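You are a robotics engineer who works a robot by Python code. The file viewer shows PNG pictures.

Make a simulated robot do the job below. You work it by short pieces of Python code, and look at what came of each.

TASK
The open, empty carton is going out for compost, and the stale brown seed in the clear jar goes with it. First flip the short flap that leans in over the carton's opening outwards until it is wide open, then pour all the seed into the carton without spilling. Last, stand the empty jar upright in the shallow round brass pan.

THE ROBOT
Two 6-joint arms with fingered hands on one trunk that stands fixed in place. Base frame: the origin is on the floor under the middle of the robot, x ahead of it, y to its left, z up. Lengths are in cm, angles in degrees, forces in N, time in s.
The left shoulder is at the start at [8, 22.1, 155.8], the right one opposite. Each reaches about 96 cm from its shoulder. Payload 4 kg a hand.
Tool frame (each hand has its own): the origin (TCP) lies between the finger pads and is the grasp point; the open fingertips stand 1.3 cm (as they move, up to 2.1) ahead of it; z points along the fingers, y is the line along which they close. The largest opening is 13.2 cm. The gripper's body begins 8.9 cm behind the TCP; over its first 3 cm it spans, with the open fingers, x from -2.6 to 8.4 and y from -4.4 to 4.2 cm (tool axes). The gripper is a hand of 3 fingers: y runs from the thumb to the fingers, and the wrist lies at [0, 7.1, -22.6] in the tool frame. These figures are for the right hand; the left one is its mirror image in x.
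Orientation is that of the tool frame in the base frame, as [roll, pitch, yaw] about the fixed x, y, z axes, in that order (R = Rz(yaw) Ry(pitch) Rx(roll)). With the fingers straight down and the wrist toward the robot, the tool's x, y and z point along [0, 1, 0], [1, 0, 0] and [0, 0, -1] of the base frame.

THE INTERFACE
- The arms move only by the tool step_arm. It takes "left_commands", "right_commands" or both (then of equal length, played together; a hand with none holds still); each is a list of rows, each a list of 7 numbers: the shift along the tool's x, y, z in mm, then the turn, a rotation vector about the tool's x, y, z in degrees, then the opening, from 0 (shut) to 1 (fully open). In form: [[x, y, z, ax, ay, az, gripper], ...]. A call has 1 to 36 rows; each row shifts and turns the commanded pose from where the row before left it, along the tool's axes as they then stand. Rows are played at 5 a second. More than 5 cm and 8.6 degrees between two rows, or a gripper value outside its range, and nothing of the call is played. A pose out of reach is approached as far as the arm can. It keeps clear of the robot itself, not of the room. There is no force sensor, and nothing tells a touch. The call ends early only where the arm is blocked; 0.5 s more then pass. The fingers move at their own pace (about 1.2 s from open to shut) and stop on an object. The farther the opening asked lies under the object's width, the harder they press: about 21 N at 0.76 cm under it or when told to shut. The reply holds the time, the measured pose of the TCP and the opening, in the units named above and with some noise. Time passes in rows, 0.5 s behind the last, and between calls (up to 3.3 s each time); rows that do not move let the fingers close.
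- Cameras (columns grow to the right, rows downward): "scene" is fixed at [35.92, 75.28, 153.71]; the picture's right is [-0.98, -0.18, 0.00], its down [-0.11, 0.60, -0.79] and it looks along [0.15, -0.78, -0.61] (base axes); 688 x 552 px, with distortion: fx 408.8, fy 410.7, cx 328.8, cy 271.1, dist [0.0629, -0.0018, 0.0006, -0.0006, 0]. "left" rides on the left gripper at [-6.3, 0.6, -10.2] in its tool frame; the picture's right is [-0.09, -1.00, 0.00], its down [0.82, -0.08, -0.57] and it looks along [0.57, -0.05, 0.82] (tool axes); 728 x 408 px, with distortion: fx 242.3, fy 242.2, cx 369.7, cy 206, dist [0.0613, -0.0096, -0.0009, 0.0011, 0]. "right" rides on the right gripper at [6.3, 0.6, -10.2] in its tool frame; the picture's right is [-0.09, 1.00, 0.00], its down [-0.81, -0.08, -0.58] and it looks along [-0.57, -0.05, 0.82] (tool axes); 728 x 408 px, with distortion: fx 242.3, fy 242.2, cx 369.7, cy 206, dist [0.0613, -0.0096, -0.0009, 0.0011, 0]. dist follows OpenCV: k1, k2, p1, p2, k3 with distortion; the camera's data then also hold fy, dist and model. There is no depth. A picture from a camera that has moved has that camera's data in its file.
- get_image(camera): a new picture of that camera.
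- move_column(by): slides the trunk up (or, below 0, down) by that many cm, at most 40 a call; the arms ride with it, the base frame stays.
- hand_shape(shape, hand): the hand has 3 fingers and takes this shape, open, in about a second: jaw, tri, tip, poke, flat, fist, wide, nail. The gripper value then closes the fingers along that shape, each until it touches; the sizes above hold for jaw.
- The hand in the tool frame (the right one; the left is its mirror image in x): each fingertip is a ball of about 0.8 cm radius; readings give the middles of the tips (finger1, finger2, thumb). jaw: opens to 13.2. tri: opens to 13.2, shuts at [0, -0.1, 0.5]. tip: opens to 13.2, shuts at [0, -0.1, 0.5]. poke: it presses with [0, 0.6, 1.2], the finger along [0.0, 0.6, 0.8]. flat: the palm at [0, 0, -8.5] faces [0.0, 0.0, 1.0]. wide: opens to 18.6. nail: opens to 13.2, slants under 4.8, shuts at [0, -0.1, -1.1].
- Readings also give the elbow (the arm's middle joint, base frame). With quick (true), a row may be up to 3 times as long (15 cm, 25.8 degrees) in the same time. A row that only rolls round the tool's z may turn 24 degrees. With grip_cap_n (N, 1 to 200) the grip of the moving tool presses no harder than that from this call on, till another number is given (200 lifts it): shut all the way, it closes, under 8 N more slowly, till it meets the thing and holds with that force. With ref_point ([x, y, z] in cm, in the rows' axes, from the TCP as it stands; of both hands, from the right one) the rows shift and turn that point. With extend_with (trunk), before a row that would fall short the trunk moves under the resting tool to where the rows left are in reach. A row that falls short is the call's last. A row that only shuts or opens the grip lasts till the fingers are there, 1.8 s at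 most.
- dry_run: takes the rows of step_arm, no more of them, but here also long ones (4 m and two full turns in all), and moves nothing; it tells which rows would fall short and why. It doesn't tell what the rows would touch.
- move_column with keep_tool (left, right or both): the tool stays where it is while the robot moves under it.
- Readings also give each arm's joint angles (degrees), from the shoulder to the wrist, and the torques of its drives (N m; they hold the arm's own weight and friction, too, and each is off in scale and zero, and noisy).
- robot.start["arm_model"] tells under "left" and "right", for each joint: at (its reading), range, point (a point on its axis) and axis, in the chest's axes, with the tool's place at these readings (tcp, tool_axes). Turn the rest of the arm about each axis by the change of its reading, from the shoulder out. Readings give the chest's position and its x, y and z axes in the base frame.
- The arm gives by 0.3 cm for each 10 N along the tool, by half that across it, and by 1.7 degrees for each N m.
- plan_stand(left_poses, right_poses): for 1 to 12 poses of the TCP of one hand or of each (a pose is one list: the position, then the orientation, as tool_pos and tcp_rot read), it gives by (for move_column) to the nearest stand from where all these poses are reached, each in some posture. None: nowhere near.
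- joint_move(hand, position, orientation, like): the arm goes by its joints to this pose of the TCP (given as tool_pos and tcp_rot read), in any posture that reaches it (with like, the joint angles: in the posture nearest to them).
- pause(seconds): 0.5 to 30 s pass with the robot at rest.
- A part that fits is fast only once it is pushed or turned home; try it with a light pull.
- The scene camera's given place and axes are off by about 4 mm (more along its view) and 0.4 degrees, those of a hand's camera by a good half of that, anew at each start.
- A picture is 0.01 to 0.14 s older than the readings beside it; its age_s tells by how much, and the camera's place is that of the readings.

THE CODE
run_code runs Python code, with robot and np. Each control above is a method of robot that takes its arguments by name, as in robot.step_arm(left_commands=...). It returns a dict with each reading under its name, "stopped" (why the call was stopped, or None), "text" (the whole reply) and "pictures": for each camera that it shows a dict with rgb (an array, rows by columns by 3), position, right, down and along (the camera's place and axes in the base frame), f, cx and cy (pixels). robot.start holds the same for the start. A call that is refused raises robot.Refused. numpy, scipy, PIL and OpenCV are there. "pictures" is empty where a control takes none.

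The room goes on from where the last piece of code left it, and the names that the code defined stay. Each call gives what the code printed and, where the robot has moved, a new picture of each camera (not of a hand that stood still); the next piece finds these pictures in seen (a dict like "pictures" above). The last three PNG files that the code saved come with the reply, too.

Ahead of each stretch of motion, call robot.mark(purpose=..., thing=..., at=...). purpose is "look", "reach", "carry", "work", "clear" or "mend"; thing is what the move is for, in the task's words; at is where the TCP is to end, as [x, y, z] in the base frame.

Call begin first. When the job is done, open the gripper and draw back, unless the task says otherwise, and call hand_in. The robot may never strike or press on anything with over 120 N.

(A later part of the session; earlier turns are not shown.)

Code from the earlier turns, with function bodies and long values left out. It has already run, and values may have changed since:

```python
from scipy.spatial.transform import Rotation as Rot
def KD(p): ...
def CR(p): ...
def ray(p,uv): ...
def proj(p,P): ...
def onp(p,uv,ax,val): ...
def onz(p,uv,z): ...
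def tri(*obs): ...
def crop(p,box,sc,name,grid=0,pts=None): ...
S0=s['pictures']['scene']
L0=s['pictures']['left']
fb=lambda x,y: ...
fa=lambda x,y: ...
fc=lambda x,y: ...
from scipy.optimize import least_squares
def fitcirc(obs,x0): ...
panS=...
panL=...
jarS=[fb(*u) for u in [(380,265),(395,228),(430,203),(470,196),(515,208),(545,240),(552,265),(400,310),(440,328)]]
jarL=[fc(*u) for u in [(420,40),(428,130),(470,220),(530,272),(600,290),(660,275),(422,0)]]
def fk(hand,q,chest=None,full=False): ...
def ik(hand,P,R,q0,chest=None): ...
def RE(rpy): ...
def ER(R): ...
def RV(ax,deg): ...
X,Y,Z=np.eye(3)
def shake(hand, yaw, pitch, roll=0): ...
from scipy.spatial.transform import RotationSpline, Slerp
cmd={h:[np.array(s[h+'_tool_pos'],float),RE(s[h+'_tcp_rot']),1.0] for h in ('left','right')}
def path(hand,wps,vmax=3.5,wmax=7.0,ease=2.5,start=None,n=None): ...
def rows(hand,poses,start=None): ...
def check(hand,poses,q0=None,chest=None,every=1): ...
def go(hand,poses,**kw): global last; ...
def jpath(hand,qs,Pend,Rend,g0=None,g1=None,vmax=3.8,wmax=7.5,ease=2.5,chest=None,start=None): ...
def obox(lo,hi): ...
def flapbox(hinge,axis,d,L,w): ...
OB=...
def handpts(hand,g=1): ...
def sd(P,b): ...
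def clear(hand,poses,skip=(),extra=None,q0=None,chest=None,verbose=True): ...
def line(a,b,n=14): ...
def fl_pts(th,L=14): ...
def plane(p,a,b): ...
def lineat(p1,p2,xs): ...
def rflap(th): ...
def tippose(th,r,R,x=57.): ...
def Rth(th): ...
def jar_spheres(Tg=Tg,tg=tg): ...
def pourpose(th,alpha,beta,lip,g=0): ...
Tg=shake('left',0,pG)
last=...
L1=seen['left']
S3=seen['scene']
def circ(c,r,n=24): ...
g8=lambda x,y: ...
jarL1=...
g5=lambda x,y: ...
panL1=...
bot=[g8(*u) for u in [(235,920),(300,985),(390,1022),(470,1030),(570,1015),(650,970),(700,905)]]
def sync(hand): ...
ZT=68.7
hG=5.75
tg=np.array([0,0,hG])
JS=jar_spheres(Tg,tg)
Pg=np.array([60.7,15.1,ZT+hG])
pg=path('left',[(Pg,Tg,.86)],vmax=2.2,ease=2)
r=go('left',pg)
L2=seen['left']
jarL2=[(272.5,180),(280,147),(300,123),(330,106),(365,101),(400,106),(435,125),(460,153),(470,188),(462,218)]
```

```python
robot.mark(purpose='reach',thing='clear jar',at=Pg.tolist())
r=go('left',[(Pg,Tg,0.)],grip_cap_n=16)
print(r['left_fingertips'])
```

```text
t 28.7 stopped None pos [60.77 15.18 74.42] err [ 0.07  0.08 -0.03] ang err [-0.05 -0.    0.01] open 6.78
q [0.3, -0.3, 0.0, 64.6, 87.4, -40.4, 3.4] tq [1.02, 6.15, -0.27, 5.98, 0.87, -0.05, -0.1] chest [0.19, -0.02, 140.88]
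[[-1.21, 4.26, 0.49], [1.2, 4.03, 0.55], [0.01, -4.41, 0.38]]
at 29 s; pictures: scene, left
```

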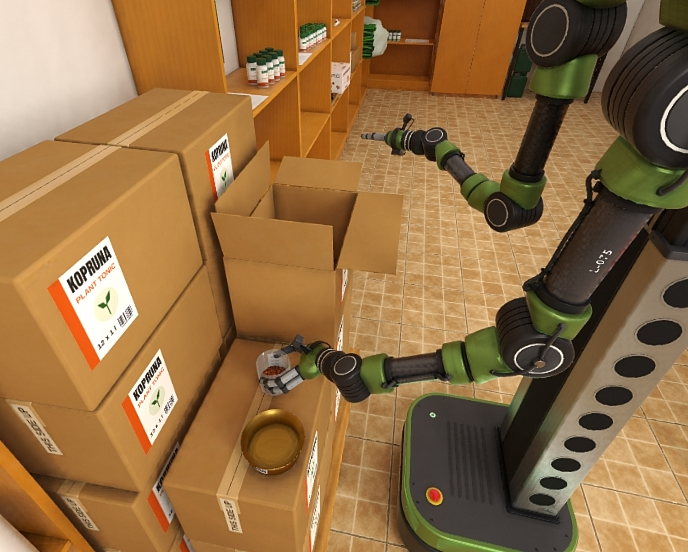

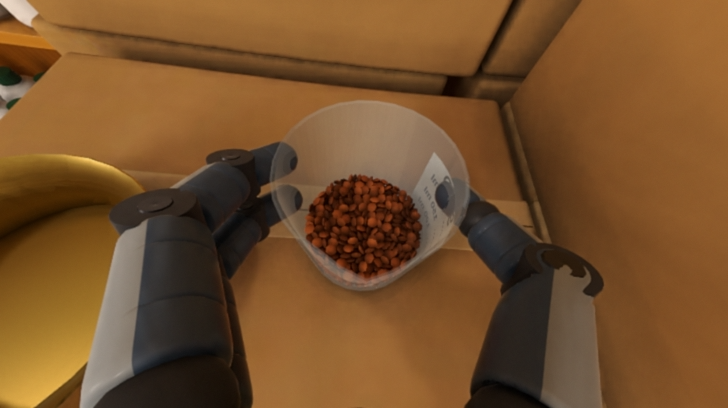

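```python
OB.pop('jar');OB['fl']=flapbox((62,.9,96),X,(0,.2,1),14.3,27.6)
BETA=15
def PP(th):
    lip=np.array([62,-16.5,np.interp(th,[30,70,130],[106.5,103.5,103.5])])
    return pourpose(th,-26-30*th/130,BETA,lip,0.)
Ry=lambda a:RV(Z,a)@Tg
wp=[(np.array([60.2,15.3,82]),Ry(0),0.),(np.array([58.6,14.8,106]),Ry(-5),0.),(np.array([58.6,11,117.5]),Ry(-10),0.),(np.array([59.5,2,120]),Ry(-18),0.),(np.array([61.5,-7.5,116]),Slerp([0,1],Rot.from_matrix([Ry(-22),PP(35)[1]]))(.3).as_matrix(),0.),PP(35)]
pcar=path('left',wp,vmax=3.3,wmax=6,ease=4)
c,qq=clear('left',pcar,extra=JS)
ths=np.r_[38,43,49,55,60,np.arange(64,113,3.),116,120,124,128,131,132]
ppour=[PP(t) for t in ths]
print(len(ppour));c,q2=clear('left',ppour,extra=JS,q0=qq)
print(robot.dry_run(left_commands=rows('left',pcar))['text'])
```

```text
0 [60.7 15.1 74.9] q [ -0.  -0.  65.  87. -40.   5.] e0.0 dq1 clr 0.2 table #27
1 [60.6 15.2 76.1] q [  0.  -2.  69.  84. -40.   8.] e0.0 dq4 clr 1.4 table #27
2 [60.5 15.2 78.1] q [  0.  -3.  75.  79. -41.  14.] e0.0 dq6 clr 3.5 table #27
3 [60.3 15.3 81. ] q [  0.  -5.  82.  73. -42.  22.] e0.0 dq8 clr 5.5 pan #29
4 [60.  15.3 84.2] q [  1.  -7.  89.  68. -45.  29.] e0.0 dq7 clr 7.5 pan #29
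5 [59.8 15.3 87.5] q [  1.  -8.  96.  63. -48.  35.] e0.0 dq7 clr 9.0 wl #17
6 [59.5 15.2 90.7] q [  1.  -9. 102.  60. -52.  41.] e0.0 dq6 clr 9.0 wl #17
7 [59.2 15.2 94. ] q [  2. -10. 108.  57. -55.  46.] e0.0 dq6 clr 8.8 fl #17
8 [59.  15.1 97.2] q [  2.  -9. 113.  55. -59.  51.] e0.0 dq5 clr 8.2 fl #17
9 [ 58.8  15.  100.5] q [  2.  -9. 118.  53. -63.  55.] e0.0 dq5 clr 7.5 fl #17
10 [ 58.6  14.9 103.8] q [  2.  -7. 122.  51. -67.  60.] e0.0 dq4 clr 6.8 fl #17
11 [ 58.6  14.7 107. ] q [  3.  -5. 126.  50. -72.  64.] e0.0 dq4 clr 6.1 fl #17
12 [ 58.6  14.2 110.2] q [  2.  -2. 129.  50. -76.  68.] e0.0 dq4 clr 6.0 fl #17
13 [ 58.6  13.3 113.4] q [  1.   1. 132.  49. -80.  73.] e0.0 dq4 clr 5.4 fl #33
14 [ 58.6  12.  116.3] q [ -0.   5. 134.  48. -84.  77.] e0.0 dq4 clr 4.0 fl #33
15 [ 58.7   9.5 118.4] q [ -3.   8. 134.  48. -86.  80.] e0.0 dq3 clr 3.1 fl #33
16 [ 59.    6.4 119.4] q [ -7.  10. 133.  47. -87.  81.] e0.0 dq4 clr 3.4 fl #34
17 [ 59.3   3.2 119.9] q [-11.  13. 131.  46. -86.  82.] e0.0 dq4 clr 4.0 fl #31
18 [ 59.8  -0.  119.8] q [-15.  15. 128.  43. -86.  81.] e0.0 dq4 clr 3.9 fl #30
19 [ 60.4  -3.  118.7] q [-19.  16. 125.  40. -86.  79.] e0.0 dq4 clr 4.0 fl #30
20 [ 61.   -5.9 117.2] q [-22.  17. 121.  38. -85.  76.] e0.0 dq4 clr 5.2 fl #30
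21 [ 61.7  -8.1 115.4] q [-25.  19. 117.  35. -85.  72.] e0.0 dq4 clr 6.5 fl #30
22 [ 62.2  -9.6 113.6] q [-27.  20. 113.  31. -86.  69.] e0.0 dq4 clr 7.2 fl #25
23 [ 62.7 -11.  111.5] q [-29.  20. 109.  27. -86.  65.] e0.0 dq4 clr 7.0 fl #25
24 [ 63.  -11.8 109.5] q [-31.  21. 106.  23. -86.  62.] e0.0 dq3 clr 6.5 fl #56
25 [ 63.3 -12.2 107.9] q [-31.  21. 103.  21. -85.  59.] e0.0 dq2 clr 5.8 fl #56
26 [ 63.4 -12.3 107. ] q [-32.  21. 102.  20. -85.  58.] e0.0 dq2 clr 5.4 fl #56
27 [ 63.5 -12.3 106.6] q [-32.  21. 102.  19. -85.  57.] e0.0 dq1 clr 5.3 fl #56
28
0 [ 63.5 -12.3 106.6] q [-33.  21. 101.  17. -86.  56.] e0.0 dq2 clr 5.5 fl #56
1 [ 63.6 -12.4 106.6] q [-34.  22. 101.  13. -88.  54.] e0.0 dq4 clr 6.0 fl #56
2 [ 63.6 -12.6 106.6] q [-36.  22. 100.   8. -90.  51.] e0.0 dq5 clr 6.2 ff #28
3 [ 63.6 -12.8 106.6] q [-37.  23.  99.   3. -91.  48.] e0.0 dq5 clr 6.0 ff #28
4 [ 63.6 -13.  106.6] q [-39.  23.  98.  -2. -91.  46.] e0.0 dq4 clr 5.9 ff #28
5 [ 63.6 -13.2 106.6] q [-40.  23.  97.  -5. -92.  44.] e0.0 dq3 clr 5.8 ff #28
6 [ 63.6 -13.3 106.5] q [-40.  23.  97.  -8. -92.  43.] e0.0 dq3 clr 5.8 ff #28
7 [ 63.5 -13.5 106.5] q [-41.  23.  96. -10. -92.  41.] e0.0 dq3 clr 5.8 ff #28
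8 [ 63.5 -13.7 106.6] q [-42.  23.  96. -13. -92.  40.] e0.0 dq3 clr 5.8 ff #28
9 [ 63.5 -13.8 106.8] q [-43.  23.  95. -16. -92.  39.] e0.0 dq3 clr 5.8 ff #27
10 [ 63.4 -14.  107. ] q [-44.  23.  95. -18. -92.  37.] e0.0 dq3 clr 5.8 ff #27
11 [ 63.3 -14.2 107.1] q [-44.  23.  94. -21. -91.  36.] e0.0 dq3 clr 5.8 ff #27
12 [ 63.3 -14.4 107.2] q [-45.  23.  94. -24. -91.  35.] e0.0 dq3 clr 5.8 ff #27
13 [ 63.2 -14.5 107.4] q [-46.  23.  93. -26. -91.  34.] e0.0 dq3 clr 5.8 ff #27
14 [ 63.1 -14.7 107.5] q [-47.  23.  92. -29. -90.  32.] e0.0 dq3 clr 5.8 ff #27
15 [ 63.  -14.9 107.6] q [-47.  23.  92. -32. -89.  31.] e0.0 dq3 clr 5.8 ff #27
16 [ 62.9 -15.1 107.7] q [-48.  23.  91. -34. -89.  30.] e0.0 dq3 clr 5.9 ff #27
17 [ 62.8 -15.3 107.8] q [-49.  23.  91. -37. -88.  29.] e0.0 dq3 clr 6.0 ff #27
18 [ 62.7 -15.5 107.8] q [-49.  22.  90. -39. -87.  29.] e0.0 dq3 clr 6.1 ff #27
19 [ 62.6 -15.7 107.9] q [-50.  22.  89. -42. -86.  28.] e0.0 dq3 clr 6.2 ff #27
20 [ 62.4 -15.9 107.9] q [-50.  22.  89. -45. -85.  27.] e0.0 dq3 clr 6.3 ff #27
21 [ 62.3 -16.1 108. ] q [-51.  21.  88. -47. -84.  27.] e0.0 dq3 clr 6.4 ff #27
22 [ 62.1 -16.3 108. ] q [-51.  21.  87. -51. -83.  26.] e0.0 dq4 clr 6.6 ff #27
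23 [ 61.9 -16.6 108. ] q [-52.  20.  86. -54. -81.  25.] e0.0 dq4 clr 6.5 fn #24
24 [ 61.7 -16.8 108. ] q [-52.  20.  85. -58. -80.  25.] e0.0 dq4 clr 5.8 fn #24
25 [ 61.5 -17.1 107.9] q [-53.  19.  84. -62. -78.  25.] e0.0 dq4 clr 5.1 fn #24
26 [ 61.4 -17.2 107.9] q [-53.  19.  83. -64. -77.  25.] e0.0 dq3 clr 4.6 fn #24
27 [ 61.3 -17.3 107.9] q [-53.  19.  83. -65. -76.  25.] e0.0 dq1 clr 4.4 fn #24
every row is in reach
left fingertips at the last pose, as now bent (base frame): [[66.3, -10.4, 109.5], [65.7, -8.7, 107.9], [61.6, -15.2, 104.0]]
at 29 s; pictures: scene
```

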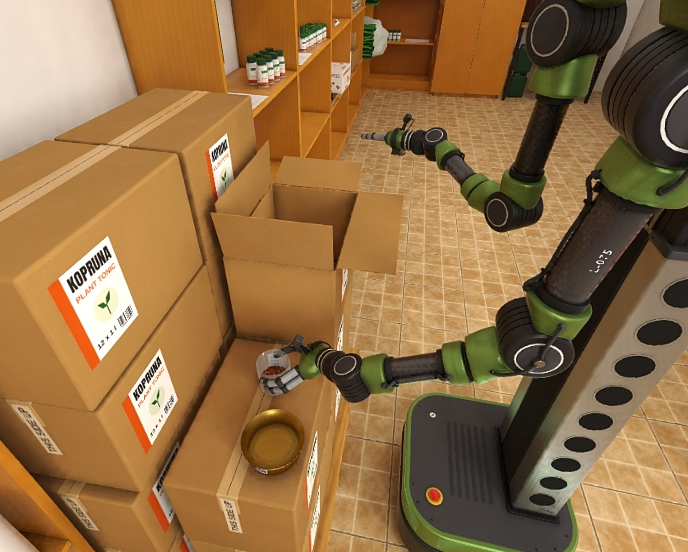

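```python
wp[2]=(np.array([58.6,11.3,118.3]),Ry(-10),0.);wp[3]=(np.array([59.5,2,120.8]),Ry(-18),0.)
pcar=path('left',wp,vmax=3.3,wmax=6,ease=4)
c,qq=clear('left',pcar[4:],extra=JS,verbose=False);print(c)
robot.mark(purpose='carry',thing='clear jar with the seed',at=pcar[-1][0].tolist())
r=go('left',pcar);print(r['left_fingertips'])
```

```text
3.8752111392037225
t 35.5 stopped None pos [ 63.45 -12.19 106.65] err [-0.01  0.09  0.02] ang err [-0.17  0.23  0.14] open 6.78
q [-31.9, 20.0, 0.0, 102.9, 19.3, -85.6, 57.5] tq [1.25, 13.5, -0.44, 7.2, 0.59, 0.93, -0.13] chest [0.27, -0.1, 140.77]
[[-1.21, 4.26, 0.49], [1.2, 4.03, 0.55], [0.01, -4.41, 0.38]]
at 36 s; pictures: scene, left
```

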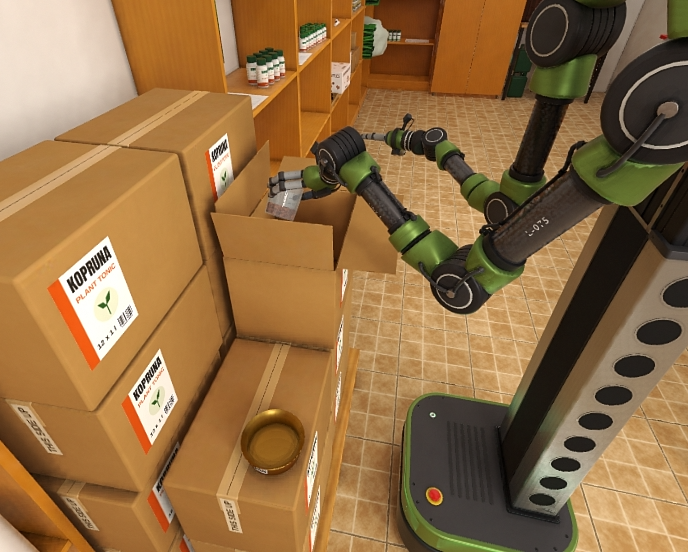

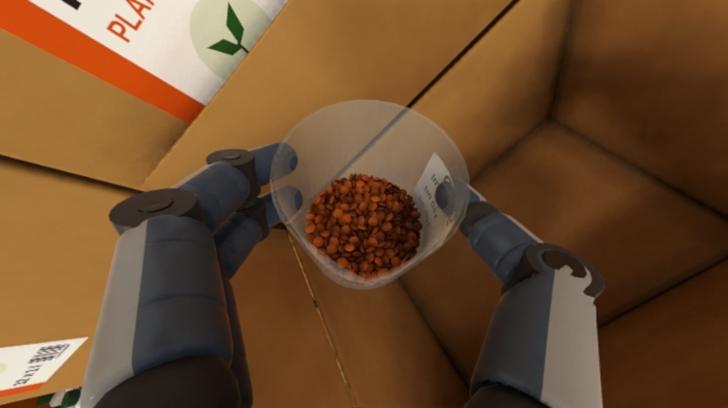

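```python
pp=ppour+[ppour[-1]]*2
d=robot.dry_run(left_commands=rows('left',pp));print(d['text'])
if 'every row is in reach' in d['text']:
    robot.mark(purpose='work',thing='pour the seed into the carton',at=pp[-1][0].tolist())
    r=go('left',pp);print(r['left_fingertips'])
```

```text
every row is in reach
left fingertips at the last pose, as now bent (base frame): [[60.8, -20.9, 110.2], [60.9, -19.1, 111.7], [62.7, -14.4, 104.8]]
t 41.6 stopped None pos [ 61.33 -17.16 107.91] err [0.02 0.12 0.04] ang err [0.17 0.04 0.14] open 6.78
q [-53.2, 18.0, 0.0, 84.2, -65.3, -76.7, 24.7] tq [-0.05, 13.97, -0.18, 6.89, -0.65, 0.41, 0.23] chest [0.22, -0.13, 140.77]
[[-1.21, 4.26, 0.49], [1.2, 4.03, 0.55], [0.01, -4.41, 0.38]]
at 42 s; pictures: scene, left
```

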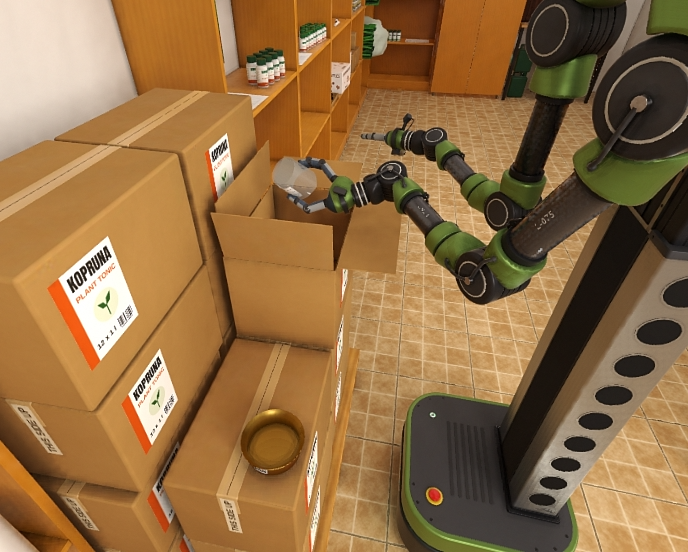

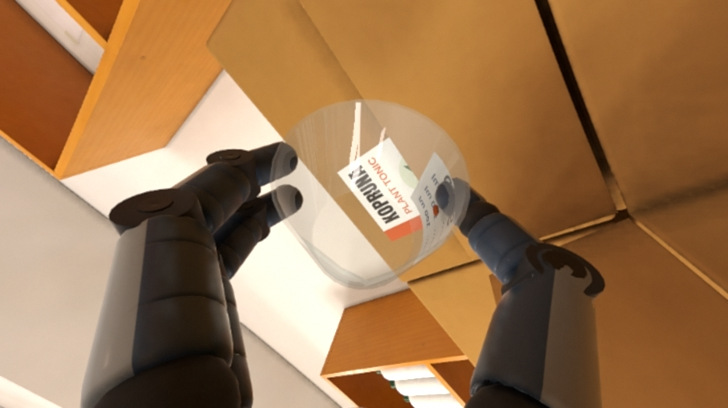

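```python
L3=seen['left']
crop(L3,(340,130,500,300),7,'a.png',20)
L4=robot.get_image(camera='left')['pictures']['left']
crop(L4,(260,85,500,305),5,'b.png',20)
crop(seen['scene'],(230,130,420,290),6,'c.png',20)
```

```text
at 42 s; pictures: a.png, b.png, c.png
```

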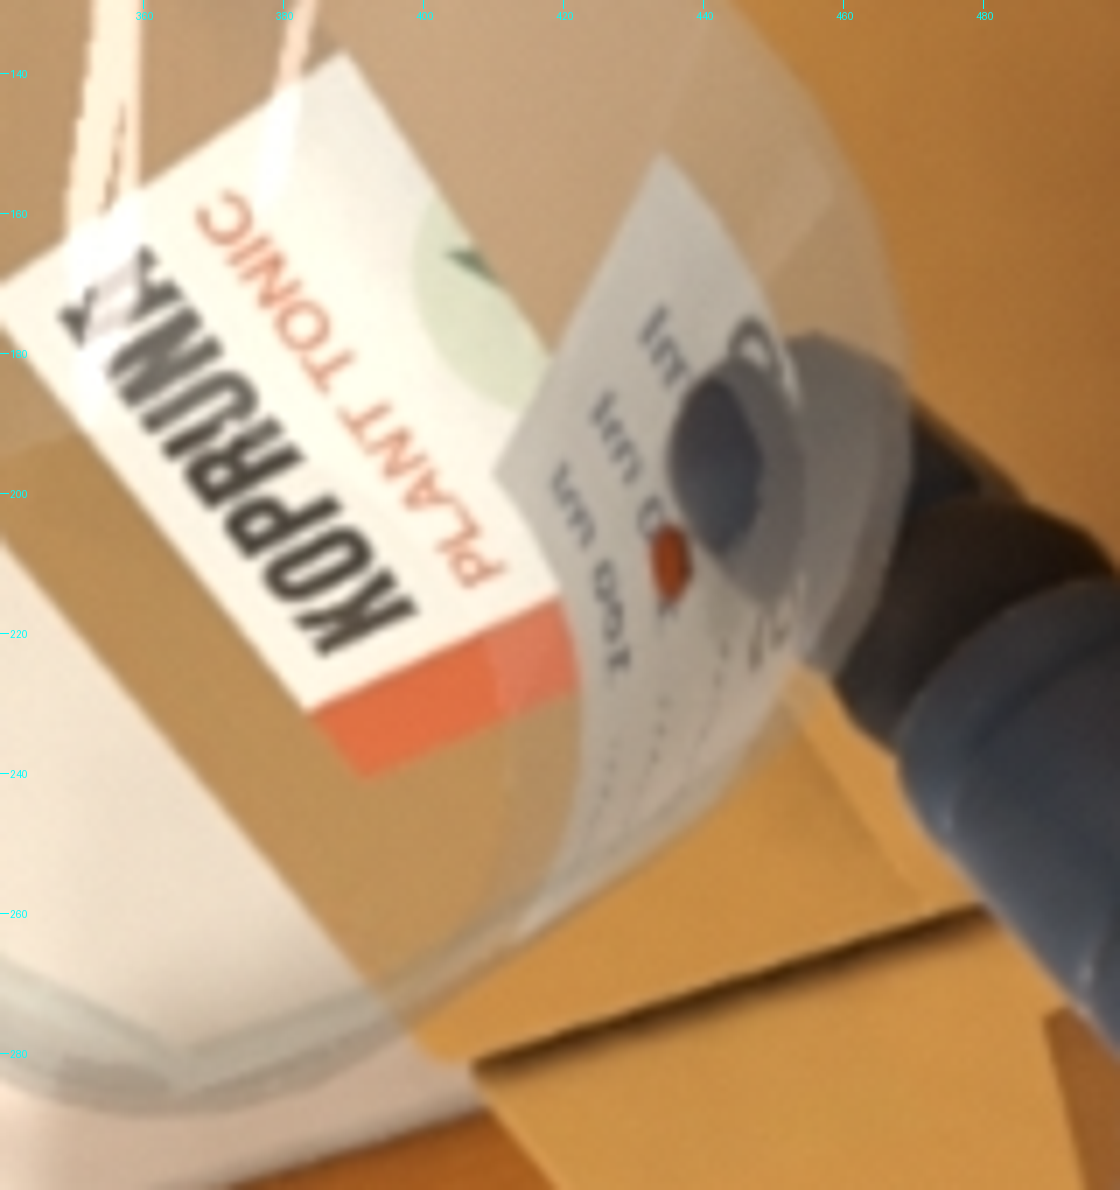

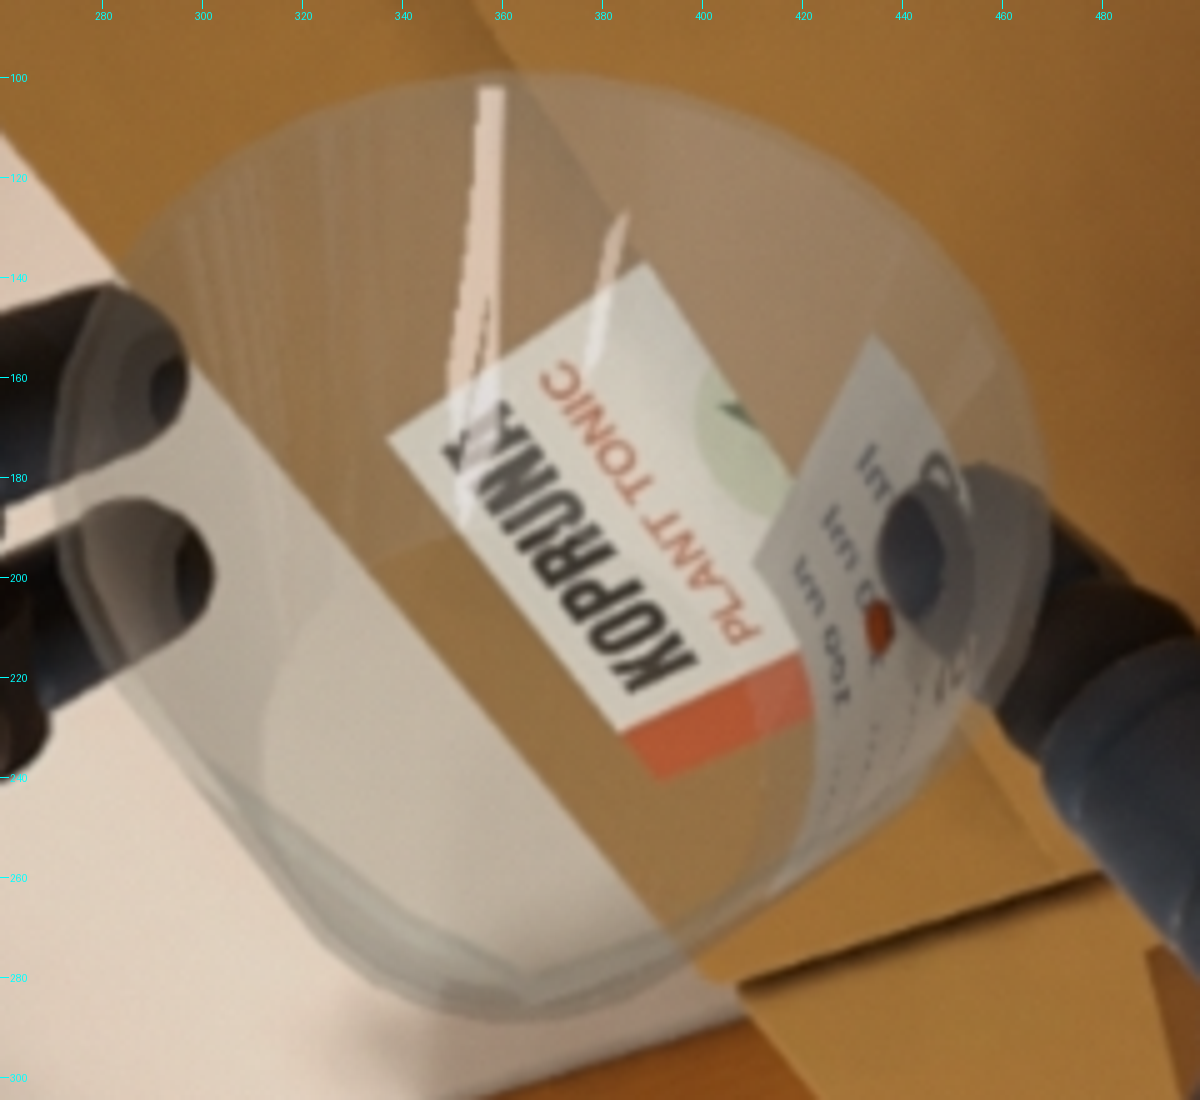

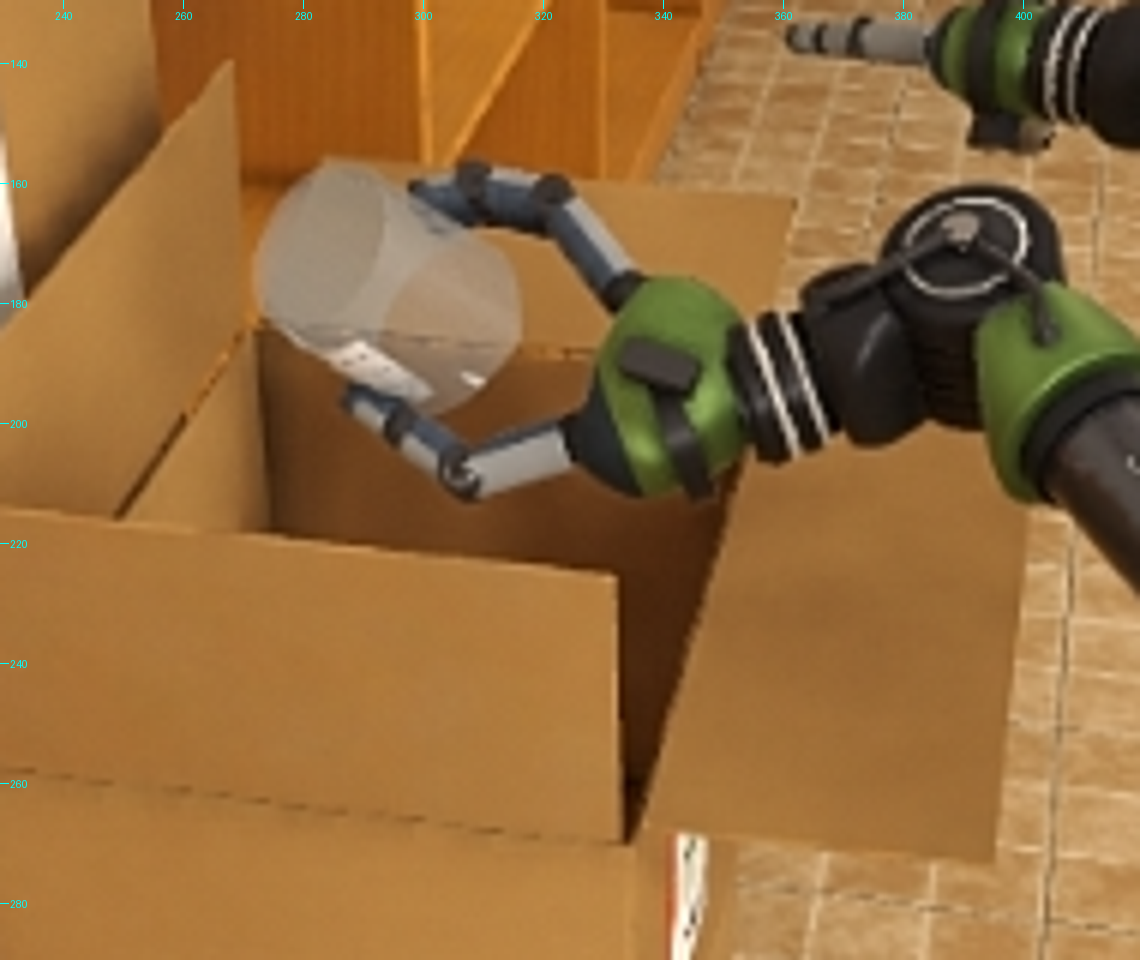

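```python
P,R,_=cmd['left'];RJ=R@Tg.T;oJ=np.array(last['left_tool_pos'])-RJ@tg
o,d=ray(L4,(435,210));oj=RJ.T@(o-oJ);dj=RJ.T@d
ts=np.linspace(8,20,400);pts=oj+ts[:,None]*dj
k=np.where(np.hypot(pts[:,0],pts[:,1])<3.4)[0][-1];print('seed in jar',pts[k],'thumb',Tg@np.array([0,-4.41,.38])+tg,'gravity',RJ.T@-Z)
for th,al,be,lz in [(155,-56,15,106),(155,-50,0,107),(160,-45,0,108),(150,-45,-15,108),(160,-40,-15,109),(165,-50,15,108)]:
    print(th,al,be);clear('left',[pourpose(th,al,be,(62,-16.5,lz),0.)],extra=JS)
```

```text
seed in jar [-0.36 -3.37  5.42] thumb [ 0.34 -4.41  5.57] gravity [ 0.19 -0.72  0.67]
155 -56 15
0 [ 60.2 -18.5 109.6] q [-54.  19.  75. -88. -74.  27.] e0.0 dq23 clr 2.4 fn #26
155 -50 0
0 [ 60.  -18.2 110.6] q [-46.  10.  86. -89. -43.  32.] e0.0 dq33 clr 1.4 fn #56
160 -45 0
0 [ 59.9 -18.6 111.4] q [-48.  12.  83. -95. -50.  33.] e0.0 dq30 clr 1.3 fn #23
150 -45 -15
0 [ 60.  -17.7 111.8] q [-35.   8.  87. -90.  -9.  44.] e0.0 dq67 clr 1.0 fn #56
160 -40 -15
0 [ 59.6 -18.2 112.4] q [ -36.    9.   85. -115.  -16.   60.] e0.0 dq61 clr 0.4 fn #56
165 -50 15
0 [ 60.1 -19.2 111.1] q [-55.  23.  67. -98. -81.  28.] e0.0 dq33 clr 1.4 fn #23
at 42 s; pictures: none, as the robot has not moved
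```

```python
wp=[pourpose(146,-53,10,(62,-16.5,107.5),0.),pourpose(162,-50,4,(62,-16.5,111),0.)]
pt=path('left',wp,vmax=2,wmax=7,ease=1.5)
c,qq=clear('left',pt,extra=JS)
pt=pt+[pt[-1]]
d=robot.dry_run(left_commands=rows('left',pt));print(d['text'])
if 'every row is in reach' in d['text'] and c>3:
    robot.mark(purpose='work',thing='pour the last seed into the carton',at=pt[-1][0].tolist())
    r=go('left',pt)
```

```text
0 [ 61.2 -17.4 108.4] q [-53.  18.  84. -67. -75.  25.] e0.0 dq1 clr 4.5 fn #26
1 [ 60.9 -17.7 109.8] q [-53.  17.  84. -71. -72.  24.] e0.0 dq5 clr 4.9 fn #26
2 [ 60.7 -18.  111.2] q [-53.  16.  85. -76. -69.  23.] e0.0 dq5 clr 5.1 fn #26
3 [ 60.4 -18.2 112.3] q [-52.  15.  86. -81. -64.  23.] e0.0 dq5 clr 4.8 fn #56
4 [ 60.1 -18.4 113.3] q [-51.  14.  87. -86. -59.  23.] e0.0 dq5 clr 4.3 fn #56
5 [ 59.9 -18.6 114. ] q [-49.  13.  87. -90. -54.  24.] e0.0 dq5 clr 3.8 fn #56
6 [ 59.8 -18.6 114.3] q [-49.  12.  87. -92. -53.  25.] e0.0 dq2 clr 3.6 fn #56
every row is in reach
left fingertips at the last pose, as now bent (base frame): [[57.7, -22.4, 114.8], [57.4, -21.1, 116.8], [62.9, -15.6, 113.1]]
t 43.7 stopped None pos [ 59.71 -18.58 114.21] err [-0.07  0.07 -0.06] ang err [-0.2  -0.    0.09] open 6.77
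q [-49.0, 11.7, 0.0, 87.9, -92.2, -53.1, 24.8] tq [0.89, 11.04, -0.14, 7.4, -0.51, 0.25, 0.31] chest [0.2, -0.12, 140.85]
at 44 s; pictures: scene, left
```

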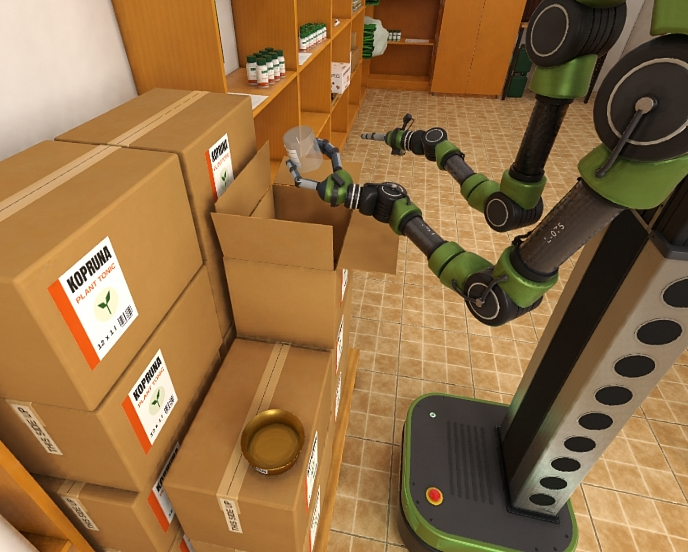

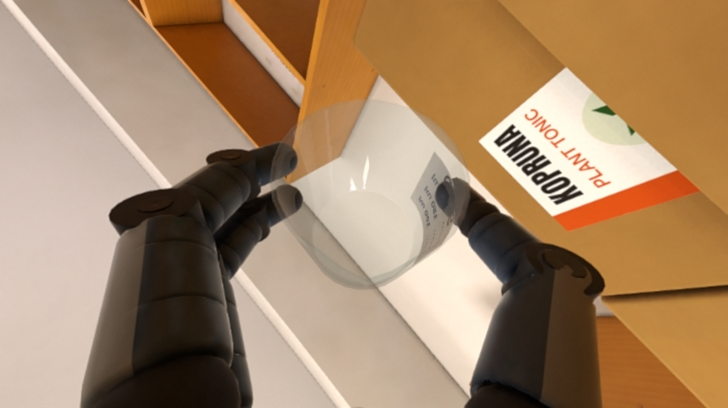

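```python
crop(seen['left'],(260,85,620,330),3.5,'a.png',20)
def withP(ps,P): return (np.array(P,float),ps[1],0.)
wp=[withP(pourpose(125,-52,8,(0,0,0)),(60.5,-17.5,114.3)),withP(pourpose(80,-42,10,(0,0,0)),(61,-15,115)),withP(pourpose(40,-32,12,(0,0,0)),(61,-12,116.5))]
pr=path('left',wp,vmax=3,wmax=7.8,ease=2)
c,qq=clear('left',pr,extra=JS)
d=robot.dry_run(left_commands=rows('left',pr));print(d['text'])
if 'every row is in reach' in d['text'] and c>3:
    robot.mark(purpose='carry',thing='empty jar',at=pr[-1][0].tolist())
    r=go('left',pr)
```

```text
0 [ 59.8 -18.6 114.3] q [-49.  12.  87. -90. -54.  24.] e0.0 dq2 clr 3.9 fn #56
1 [ 59.9 -18.5 114.3] q [-50.  13.  89. -84. -56.  22.] e0.0 dq6 clr 4.8 fn #56
2 [ 60.1 -18.3 114.3] q [-51.  14.  91. -76. -60.  20.] e0.0 dq8 clr 6.2 fn #56
3 [ 60.2 -18.  114.3] q [-51.  14.  93. -69. -64.  18.] e0.0 dq7 clr 7.4 fn #55
4 [ 60.4 -17.8 114.3] q [-52.  15.  95. -62. -69.  17.] e0.0 dq7 clr 8.4 fn #55
5 [ 60.5 -17.5 114.3] q [-52.  16.  97. -55. -73.  17.] e0.0 dq7 clr 9.2 fn #54
6 [ 60.6 -17.2 114.3] q [-51.  18.  98. -50. -77.  19.] e0.0 dq5 clr 9.3 ff #34
7 [ 60.7 -16.9 114.4] q [-51.  19. 100. -45. -82.  21.] e0.0 dq5 clr 9.1 ff #34
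8 [ 60.8 -16.5 114.5] q [-50.  20. 101. -40. -86.  24.] e0.0 dq5 clr 8.9 ff #34
9 [ 60.9 -16.1 114.6] q [-49.  22. 102. -34. -89.  26.] e0.0 dq5 clr 8.9 ff #27
10 [ 61.  -15.6 114.8] q [-48.  23. 103. -29. -93.  30.] e0.0 dq5 clr 8.7 ff #27
11 [ 61.  -15.2 114.9] q [-47.  24. 104. -23. -97.  33.] e0.0 dq6 clr 8.6 ff #27
12 [ 61.  -14.7 115.1] q [-45.  25. 106. -17. -99.  37.] e0.0 dq6 clr 8.6 ff #27
13 [ 61.  -14.2 115.3] q [ -44.   25.  107.  -12. -100.   42.] e0.0 dq6 clr 8.7 ff #27
14 [ 61.  -13.7 115.6] q [ -42.   25.  109.   -6. -100.   47.] e0.0 dq6 clr 8.8 ff #27
15 [ 61.  -13.2 115.9] q [ -40.   26.  110.    0. -101.   52.] e0.0 dq6 clr 9.0 ff #27
16 [ 61.  -12.6 116.2] q [ -38.   26.  111.    6. -100.   57.] e0.0 dq6 clr 9.3 ff #27
17 [ 61.  -12.1 116.4] q [ -36.   26.  112.   10. -100.   60.] e0.0 dq4 clr 9.5 ff #27
18 [ 61.  -12.  116.5] q [ -36.   26.  112.   12. -100.   62.] e0.0 dq1 clr 9.5 ff #27
every row is in reach
left fingertips at the last pose, as now bent (base frame): [[63.6, -10.3, 119.7], [63.0, -8.5, 118.1], [59.3, -14.8, 113.6]]
t 47.8 stopped None pos [ 61.02 -12.04 116.5 ] err [ 0.02 -0.04  0.  ] ang err [-0.06  0.05 -0.21] open 6.77
q [-35.6, 25.4, 0.0, 113.5, 12.1, -100.4, 61.8] tq [0.14, 14.39, -0.01, 5.88, 0.42, 0.83, -0.03] chest [0.25, -0.11, 140.85]
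at 48 s; pictures: scene, left, a.png
```

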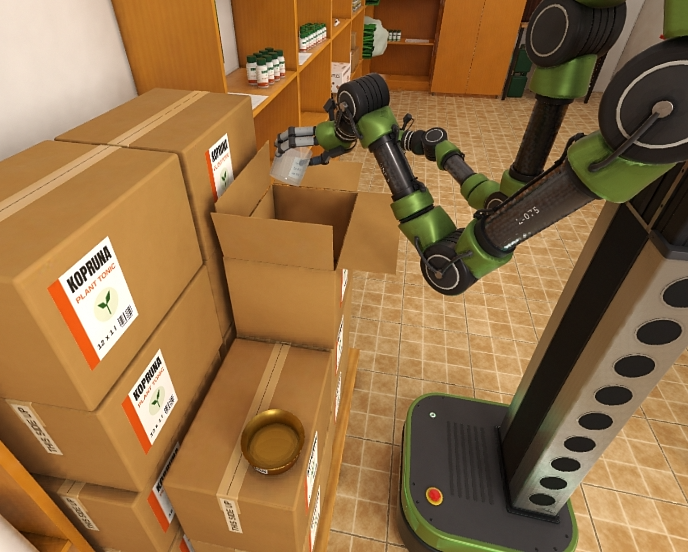

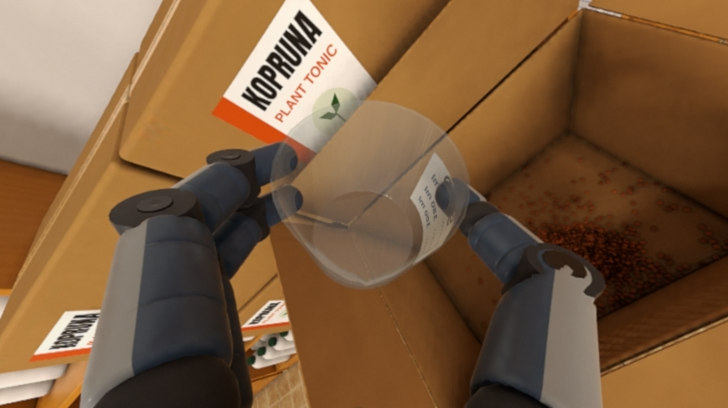

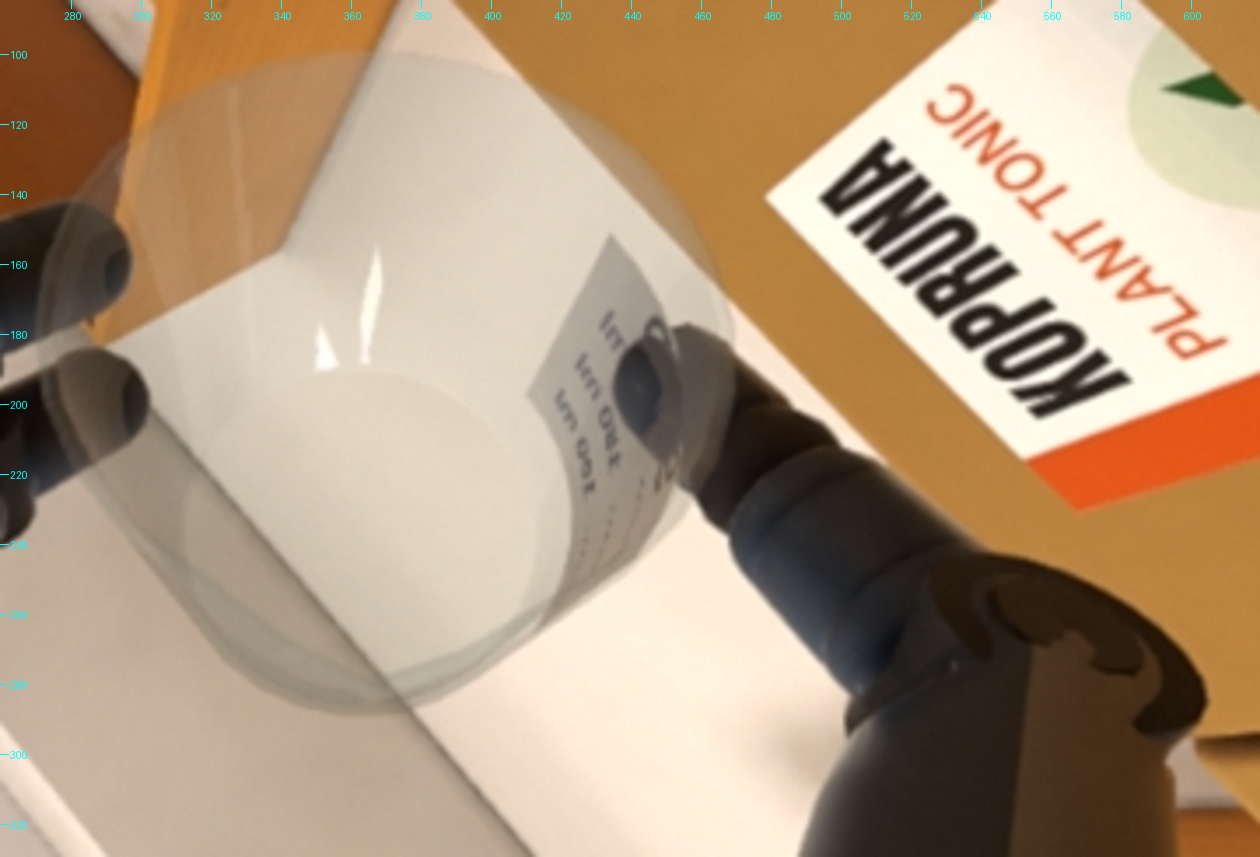

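```python
Rp=Ry(5)
Pab=np.array([55.9,30.9,80.5])
wp=[(np.array([60,-3,120.3]),Slerp([0,1],Rot.from_matrix([cmd['left'][1],Ry(-15)]))(.65).as_matrix(),0.),(np.array([58.8,7,120.3]),Ry(-12),0.),(np.array([57.5,18,113]),Ry(-5),0.),(np.array([56.2,28.5,94]),Ry(3),0.),(Pab,Rp,0.)]
pb2=path('left',wp,vmax=4,wmax=7,ease=3)
c,qq=clear('left',pb2,extra=JS)
d=robot.dry_run(left_commands=rows('left',pb2));print(d['text'])
if 'every row is in reach' in d['text'] and c>1.5:
    robot.mark(purpose='carry',thing='empty jar',at=[55.9,30.9,74.7])
    r=go('left',pb2)
```

```text
0 [ 61.  -11.8 116.8] q [ -35.   26.  113.   13. -100.   63.] e0.0 dq1 clr 9.6 ff #27
1 [ 60.9 -11.1 117.5] q [-34.  25. 115.  15. -99.  65.] e0.0 dq2 clr 9.3 fl #30
2 [ 60.7  -9.5 118.6] q [-32.  24. 118.  19. -98.  69.] e0.0 dq4 clr 8.6 fl #30
3 [ 60.5  -7.2 119.6] q [-28.  23. 122.  23. -97.  73.] e0.0 dq5 clr 7.4 fl #30
4 [ 60.2  -4.6 120.2] q [-24.  20. 125.  29. -95.  77.] e0.0 dq5 clr 6.2 fl #30
5 [ 59.8  -1.4 120.3] q [-20.  17. 129.  33. -92.  80.] e0.0 dq5 clr 5.0 fl #30
6 [ 59.3   2.6 120.3] q [-14.  14. 132.  38. -90.  82.] e0.0 dq6 clr 4.4 fl #31
7 [ 58.9   6.5 120.3] q [ -8.  11. 135.  44. -87.  84.] e0.0 dq6 clr 4.3 fl #34
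8 [ 58.4  10.3 119.4] q [ -2.   9. 136.  47. -87.  82.] e0.0 dq5 clr 4.4 fl #33
9 [ 58.   13.6 117.2] q [  2.   5. 136.  49. -86.  78.] e0.0 dq5 clr 5.8 fl #33
10 [ 57.7  16.5 114.5] q [  7.   1. 135.  51. -84.  73.] e0.0 dq5 clr 8.4 fl #33
11 [ 57.4  19.2 111.6] q [ 11.  -3. 133.  53. -82.  67.] e0.0 dq5 clr 11.0 fl #17
12 [ 57.1  21.6 108.5] q [ 14.  -6. 129.  56. -80.  61.] e0.0 dq6 clr 12.7 fl #17
13 [ 56.8  23.8 105.1] q [ 17.  -8. 126.  58. -78.  55.] e0.0 dq6 clr 15.0 fl #17
14 [ 56.6  25.6 101.6] q [ 20. -10. 121.  60. -75.  49.] e0.0 dq6 clr 15.7 stack #27
15 [56.4 27.2 98. ] q [ 22. -11. 116.  62. -73.  43.] e0.0 dq6 clr 15.9 stack #27
16 [56.2 28.4 94.2] q [ 24. -11. 110.  64. -70.  37.] e0.0 dq6 clr 15.4 pan #27
17 [56.1 29.4 90.3] q [ 25. -11. 103.  66. -68.  31.] e0.0 dq7 clr 11.6 pan #27
18 [56.  30.2 86.4] q [ 26. -10.  96.  69. -66.  24.] e0.0 dq7 clr 7.7 pan #27
19 [55.9 30.7 83.1] q [ 27.  -9.  89.  71. -64.  18.] e0.0 dq7 clr 4.4 pan #27
20 [55.9 30.9 81.2] q [ 27.  -8.  85.  73. -63.  15.] e0.0 dq4 clr 2.4 pan #27
21 [55.9 30.9 80.5] q [ 27.  -8.  83.  73. -63.  13.] e0.0 dq2 clr 1.7 pan #27
every row is in reach
left fingertips at the last pose, as now bent (base frame): [[56.5, 35.2, 81.3], [55.4, 35.0, 79.2], [56.6, 26.6, 80.3]]
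t 53.1 stopped None pos [55.91 31.04 80.42] err [ 0.01  0.14 -0.08] ang err [ 0.02 -0.2  -0.2 ] open 6.77
q [27.7, -7.9, 0.0, 83.5, 73.5, -63.2, 12.7] tq [0.36, 3.98, -0.25, 6.89, 1.13, 0.03, -0.08] chest [0.25, -0.04, 140.84]
at 53 s; pictures: scene, left
```

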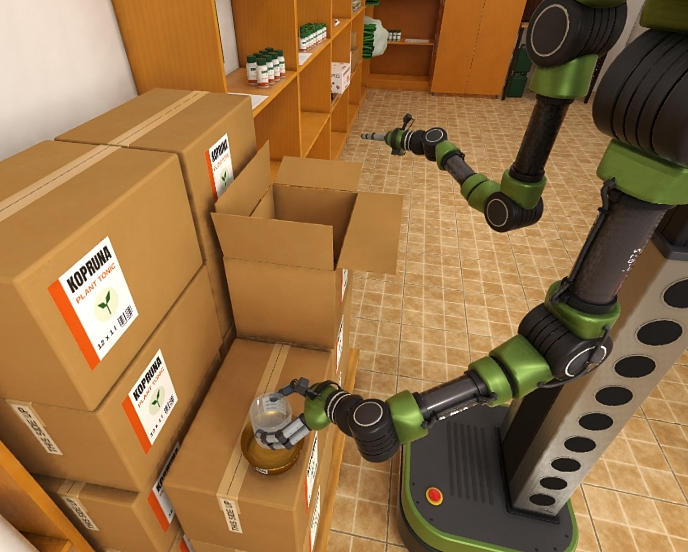

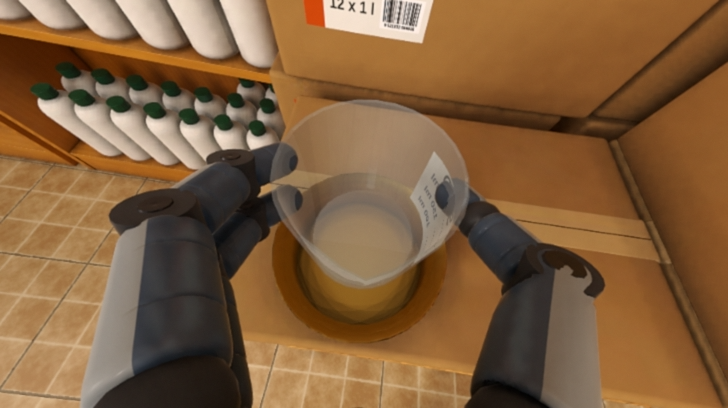

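```python
L5=seen['left']
panL5=[(272,260),(276,288),(292,315),(322,335),(360,343),(398,335),(428,315),(444,287),(448,258),(365,173),(330,178),(400,181)]
print(fitcirc([(L5,panL5),(L1,panL1)],[56,30,73,6.5]))
print(fitcirc([(L5,panL5),(L1,panL1),(L0,panL)],[56,30,73,6.5]))
crop(L5,(250,150,480,360),5,'a.png',20,np.vstack([circ([55.9,30.9,72.7],6.6),circ([55.9,30.9,69],5.2)]))
```

```text
(array([55.81, 30.94, 72.8 ,  6.64]), array([ 0.02,  0.1 ,  0.09, -0.04, -0.09, -0.07,  0.07,  0.07,  0.03,
        0.02, -0.01,  0.17, -0.03, -0.02, -0.03,  0.03, -0.03, -0.06,
        0.07, -0.04, -0.06, -0.01, -0.09, -0.06, -0.02]))
(array([55.89, 30.92, 72.71,  6.65]), array([ 0.07,  0.16,  0.16,  0.03, -0.01, -0.01,  0.11,  0.09,  0.04,
       -0.02, -0.03,  0.13,  0.07,  0.09,  0.08,  0.14,  0.08,  0.02,
        0.13, -0.01, -0.06, -0.04, -0.15, -0.14, -0.09,  0.08,  0.17,
        0.17,  0.16, -0.06, -0.3 , -0.11, -0.08, -0.23, -0.24, -0.27,
       -0.14]))
at 53 s; pictures: a.png
```

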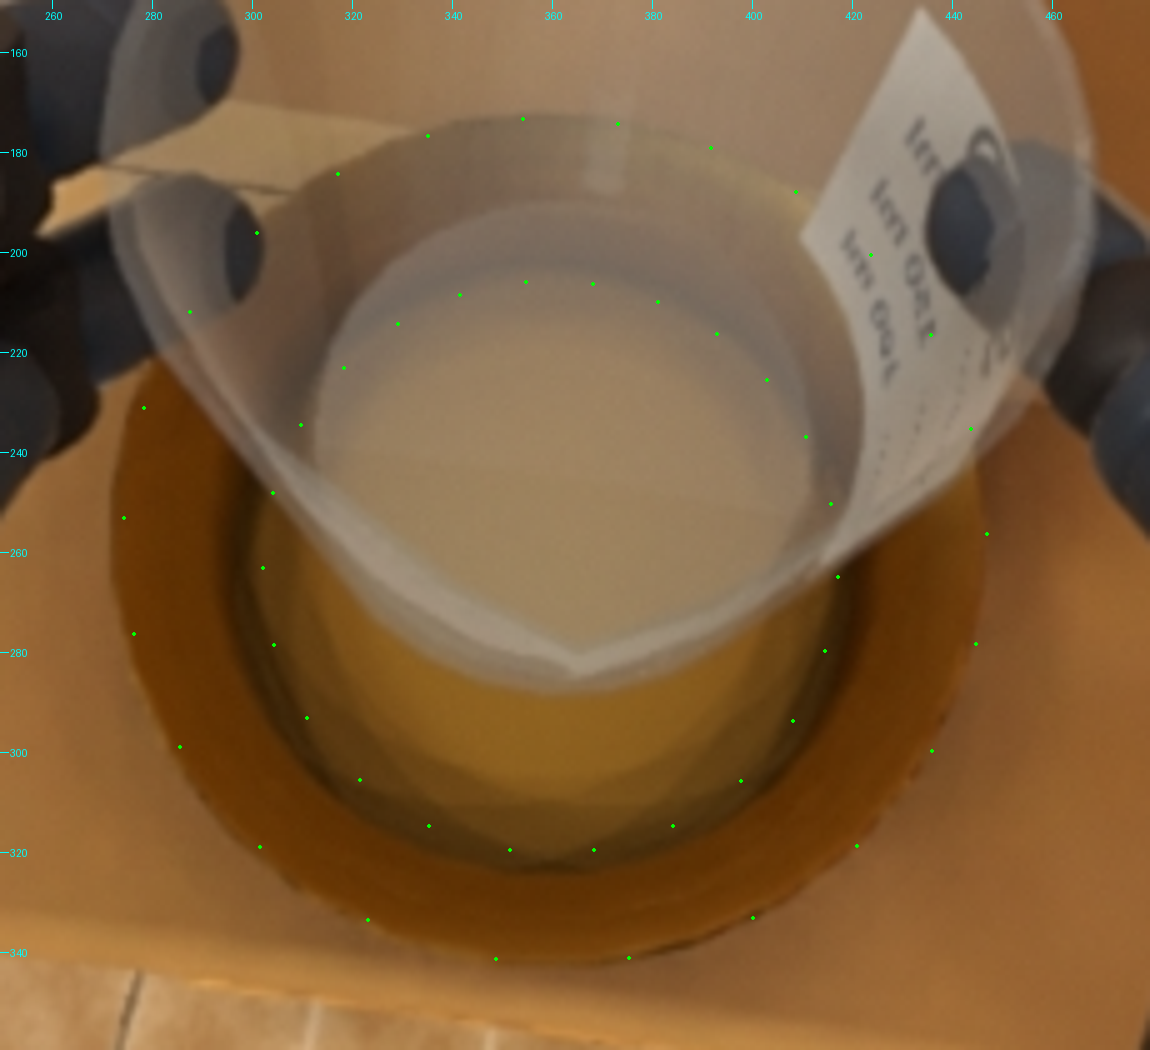

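```python
Ppl=np.array([55.8,30.6,74.75])
pd=path('left',[(Ppl+[0,0,1.0],Rp,0.)],vmax=1.6,ease=1)[:-1]+[(Ppl+[0,0,.9],Rp,0.),(Ppl+[0,0,.3],Rp,0.),(Ppl,Rp,0.)]
print([p[0][2].round(2) for p in pd])
robot.mark(purpose='carry',thing='empty jar',at=Ppl.tolist())
r=go('left',pd);print(r['left_fingertips'])
```

```text
[np.float64(79.71), np.float64(78.12), np.float64(76.54), np.float64(75.65), np.float64(75.05), np.float64(74.75)]
t 54.7 stopped None pos [55.81 30.55 74.83] err [ 0.01 -0.05  0.08] ang err [ 0.12  0.21 -0.24] open 6.78
q [27.0, -4.1, 0.0, 69.5, 78.8, -60.1, 1.9] tq [0.15, 3.73, -0.42, 4.84, 0.9, -0.13, 0.07] chest [0.25, -0.05, 140.84]
[[-1.21, 4.26, 0.49], [1.2, 4.03, 0.55], [0.01, -4.41, 0.38]]
at 55 s; pictures: scene, left
```

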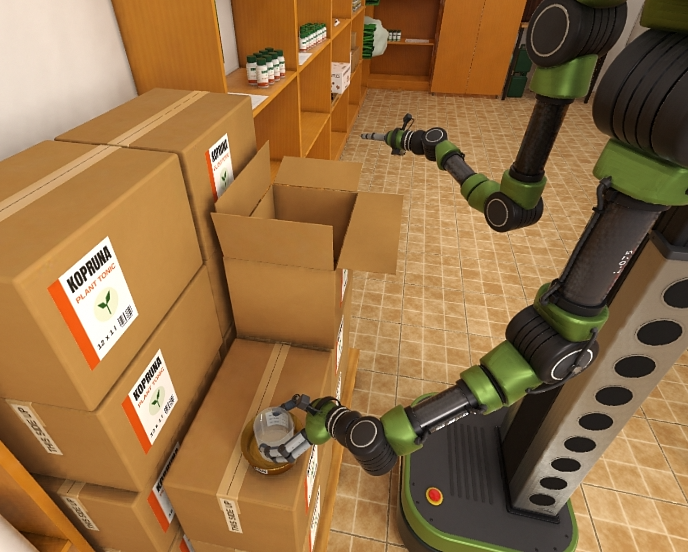

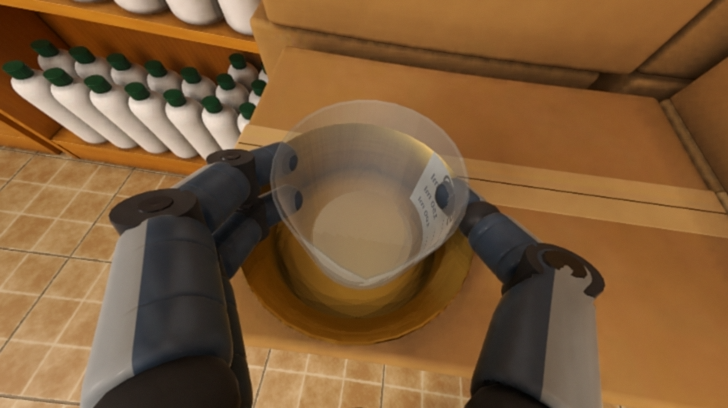

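```python
back=RV(Z,5)@np.array([-np.cos(np.radians(42)),0,np.sin(np.radians(42))])
Pend=Ppl+back*20
po=[(Ppl,Rp,.70)]
pw=po+[(Ppl+back*d,Rp,g) for d,g in [(.6,.70),(1.8,.72),(3.6,.78),(6,.88),(9,1),(12.2,1),(15.3,1),(17.8,1),(19.4,1),(20,1)]]
d=robot.dry_run(left_commands=rows('left',pw));print(d['text'])
if 'every row is in reach' in d['text']:
    robot.mark(purpose='clear',thing='empty jar',at=Pend.tolist())
    r=go('left',pw)
```

```text
left hand would fall short: row 8, 9, 10, 11 (row 8: the arm would meet the robot's body; short by 1.1 cm and 0.0 degrees; the last pose is in reach with the trunk moved by 15.0 cm; with extend_with the robot looks for a place from which the rows are in reach)
left fingertips at the last pose, as now bent (base frame): [[41.6, 33.6, 88.9], [40.5, 33.4, 86.8], [41.7, 25.0, 87.9]]
at 55 s; pictures: scene
```

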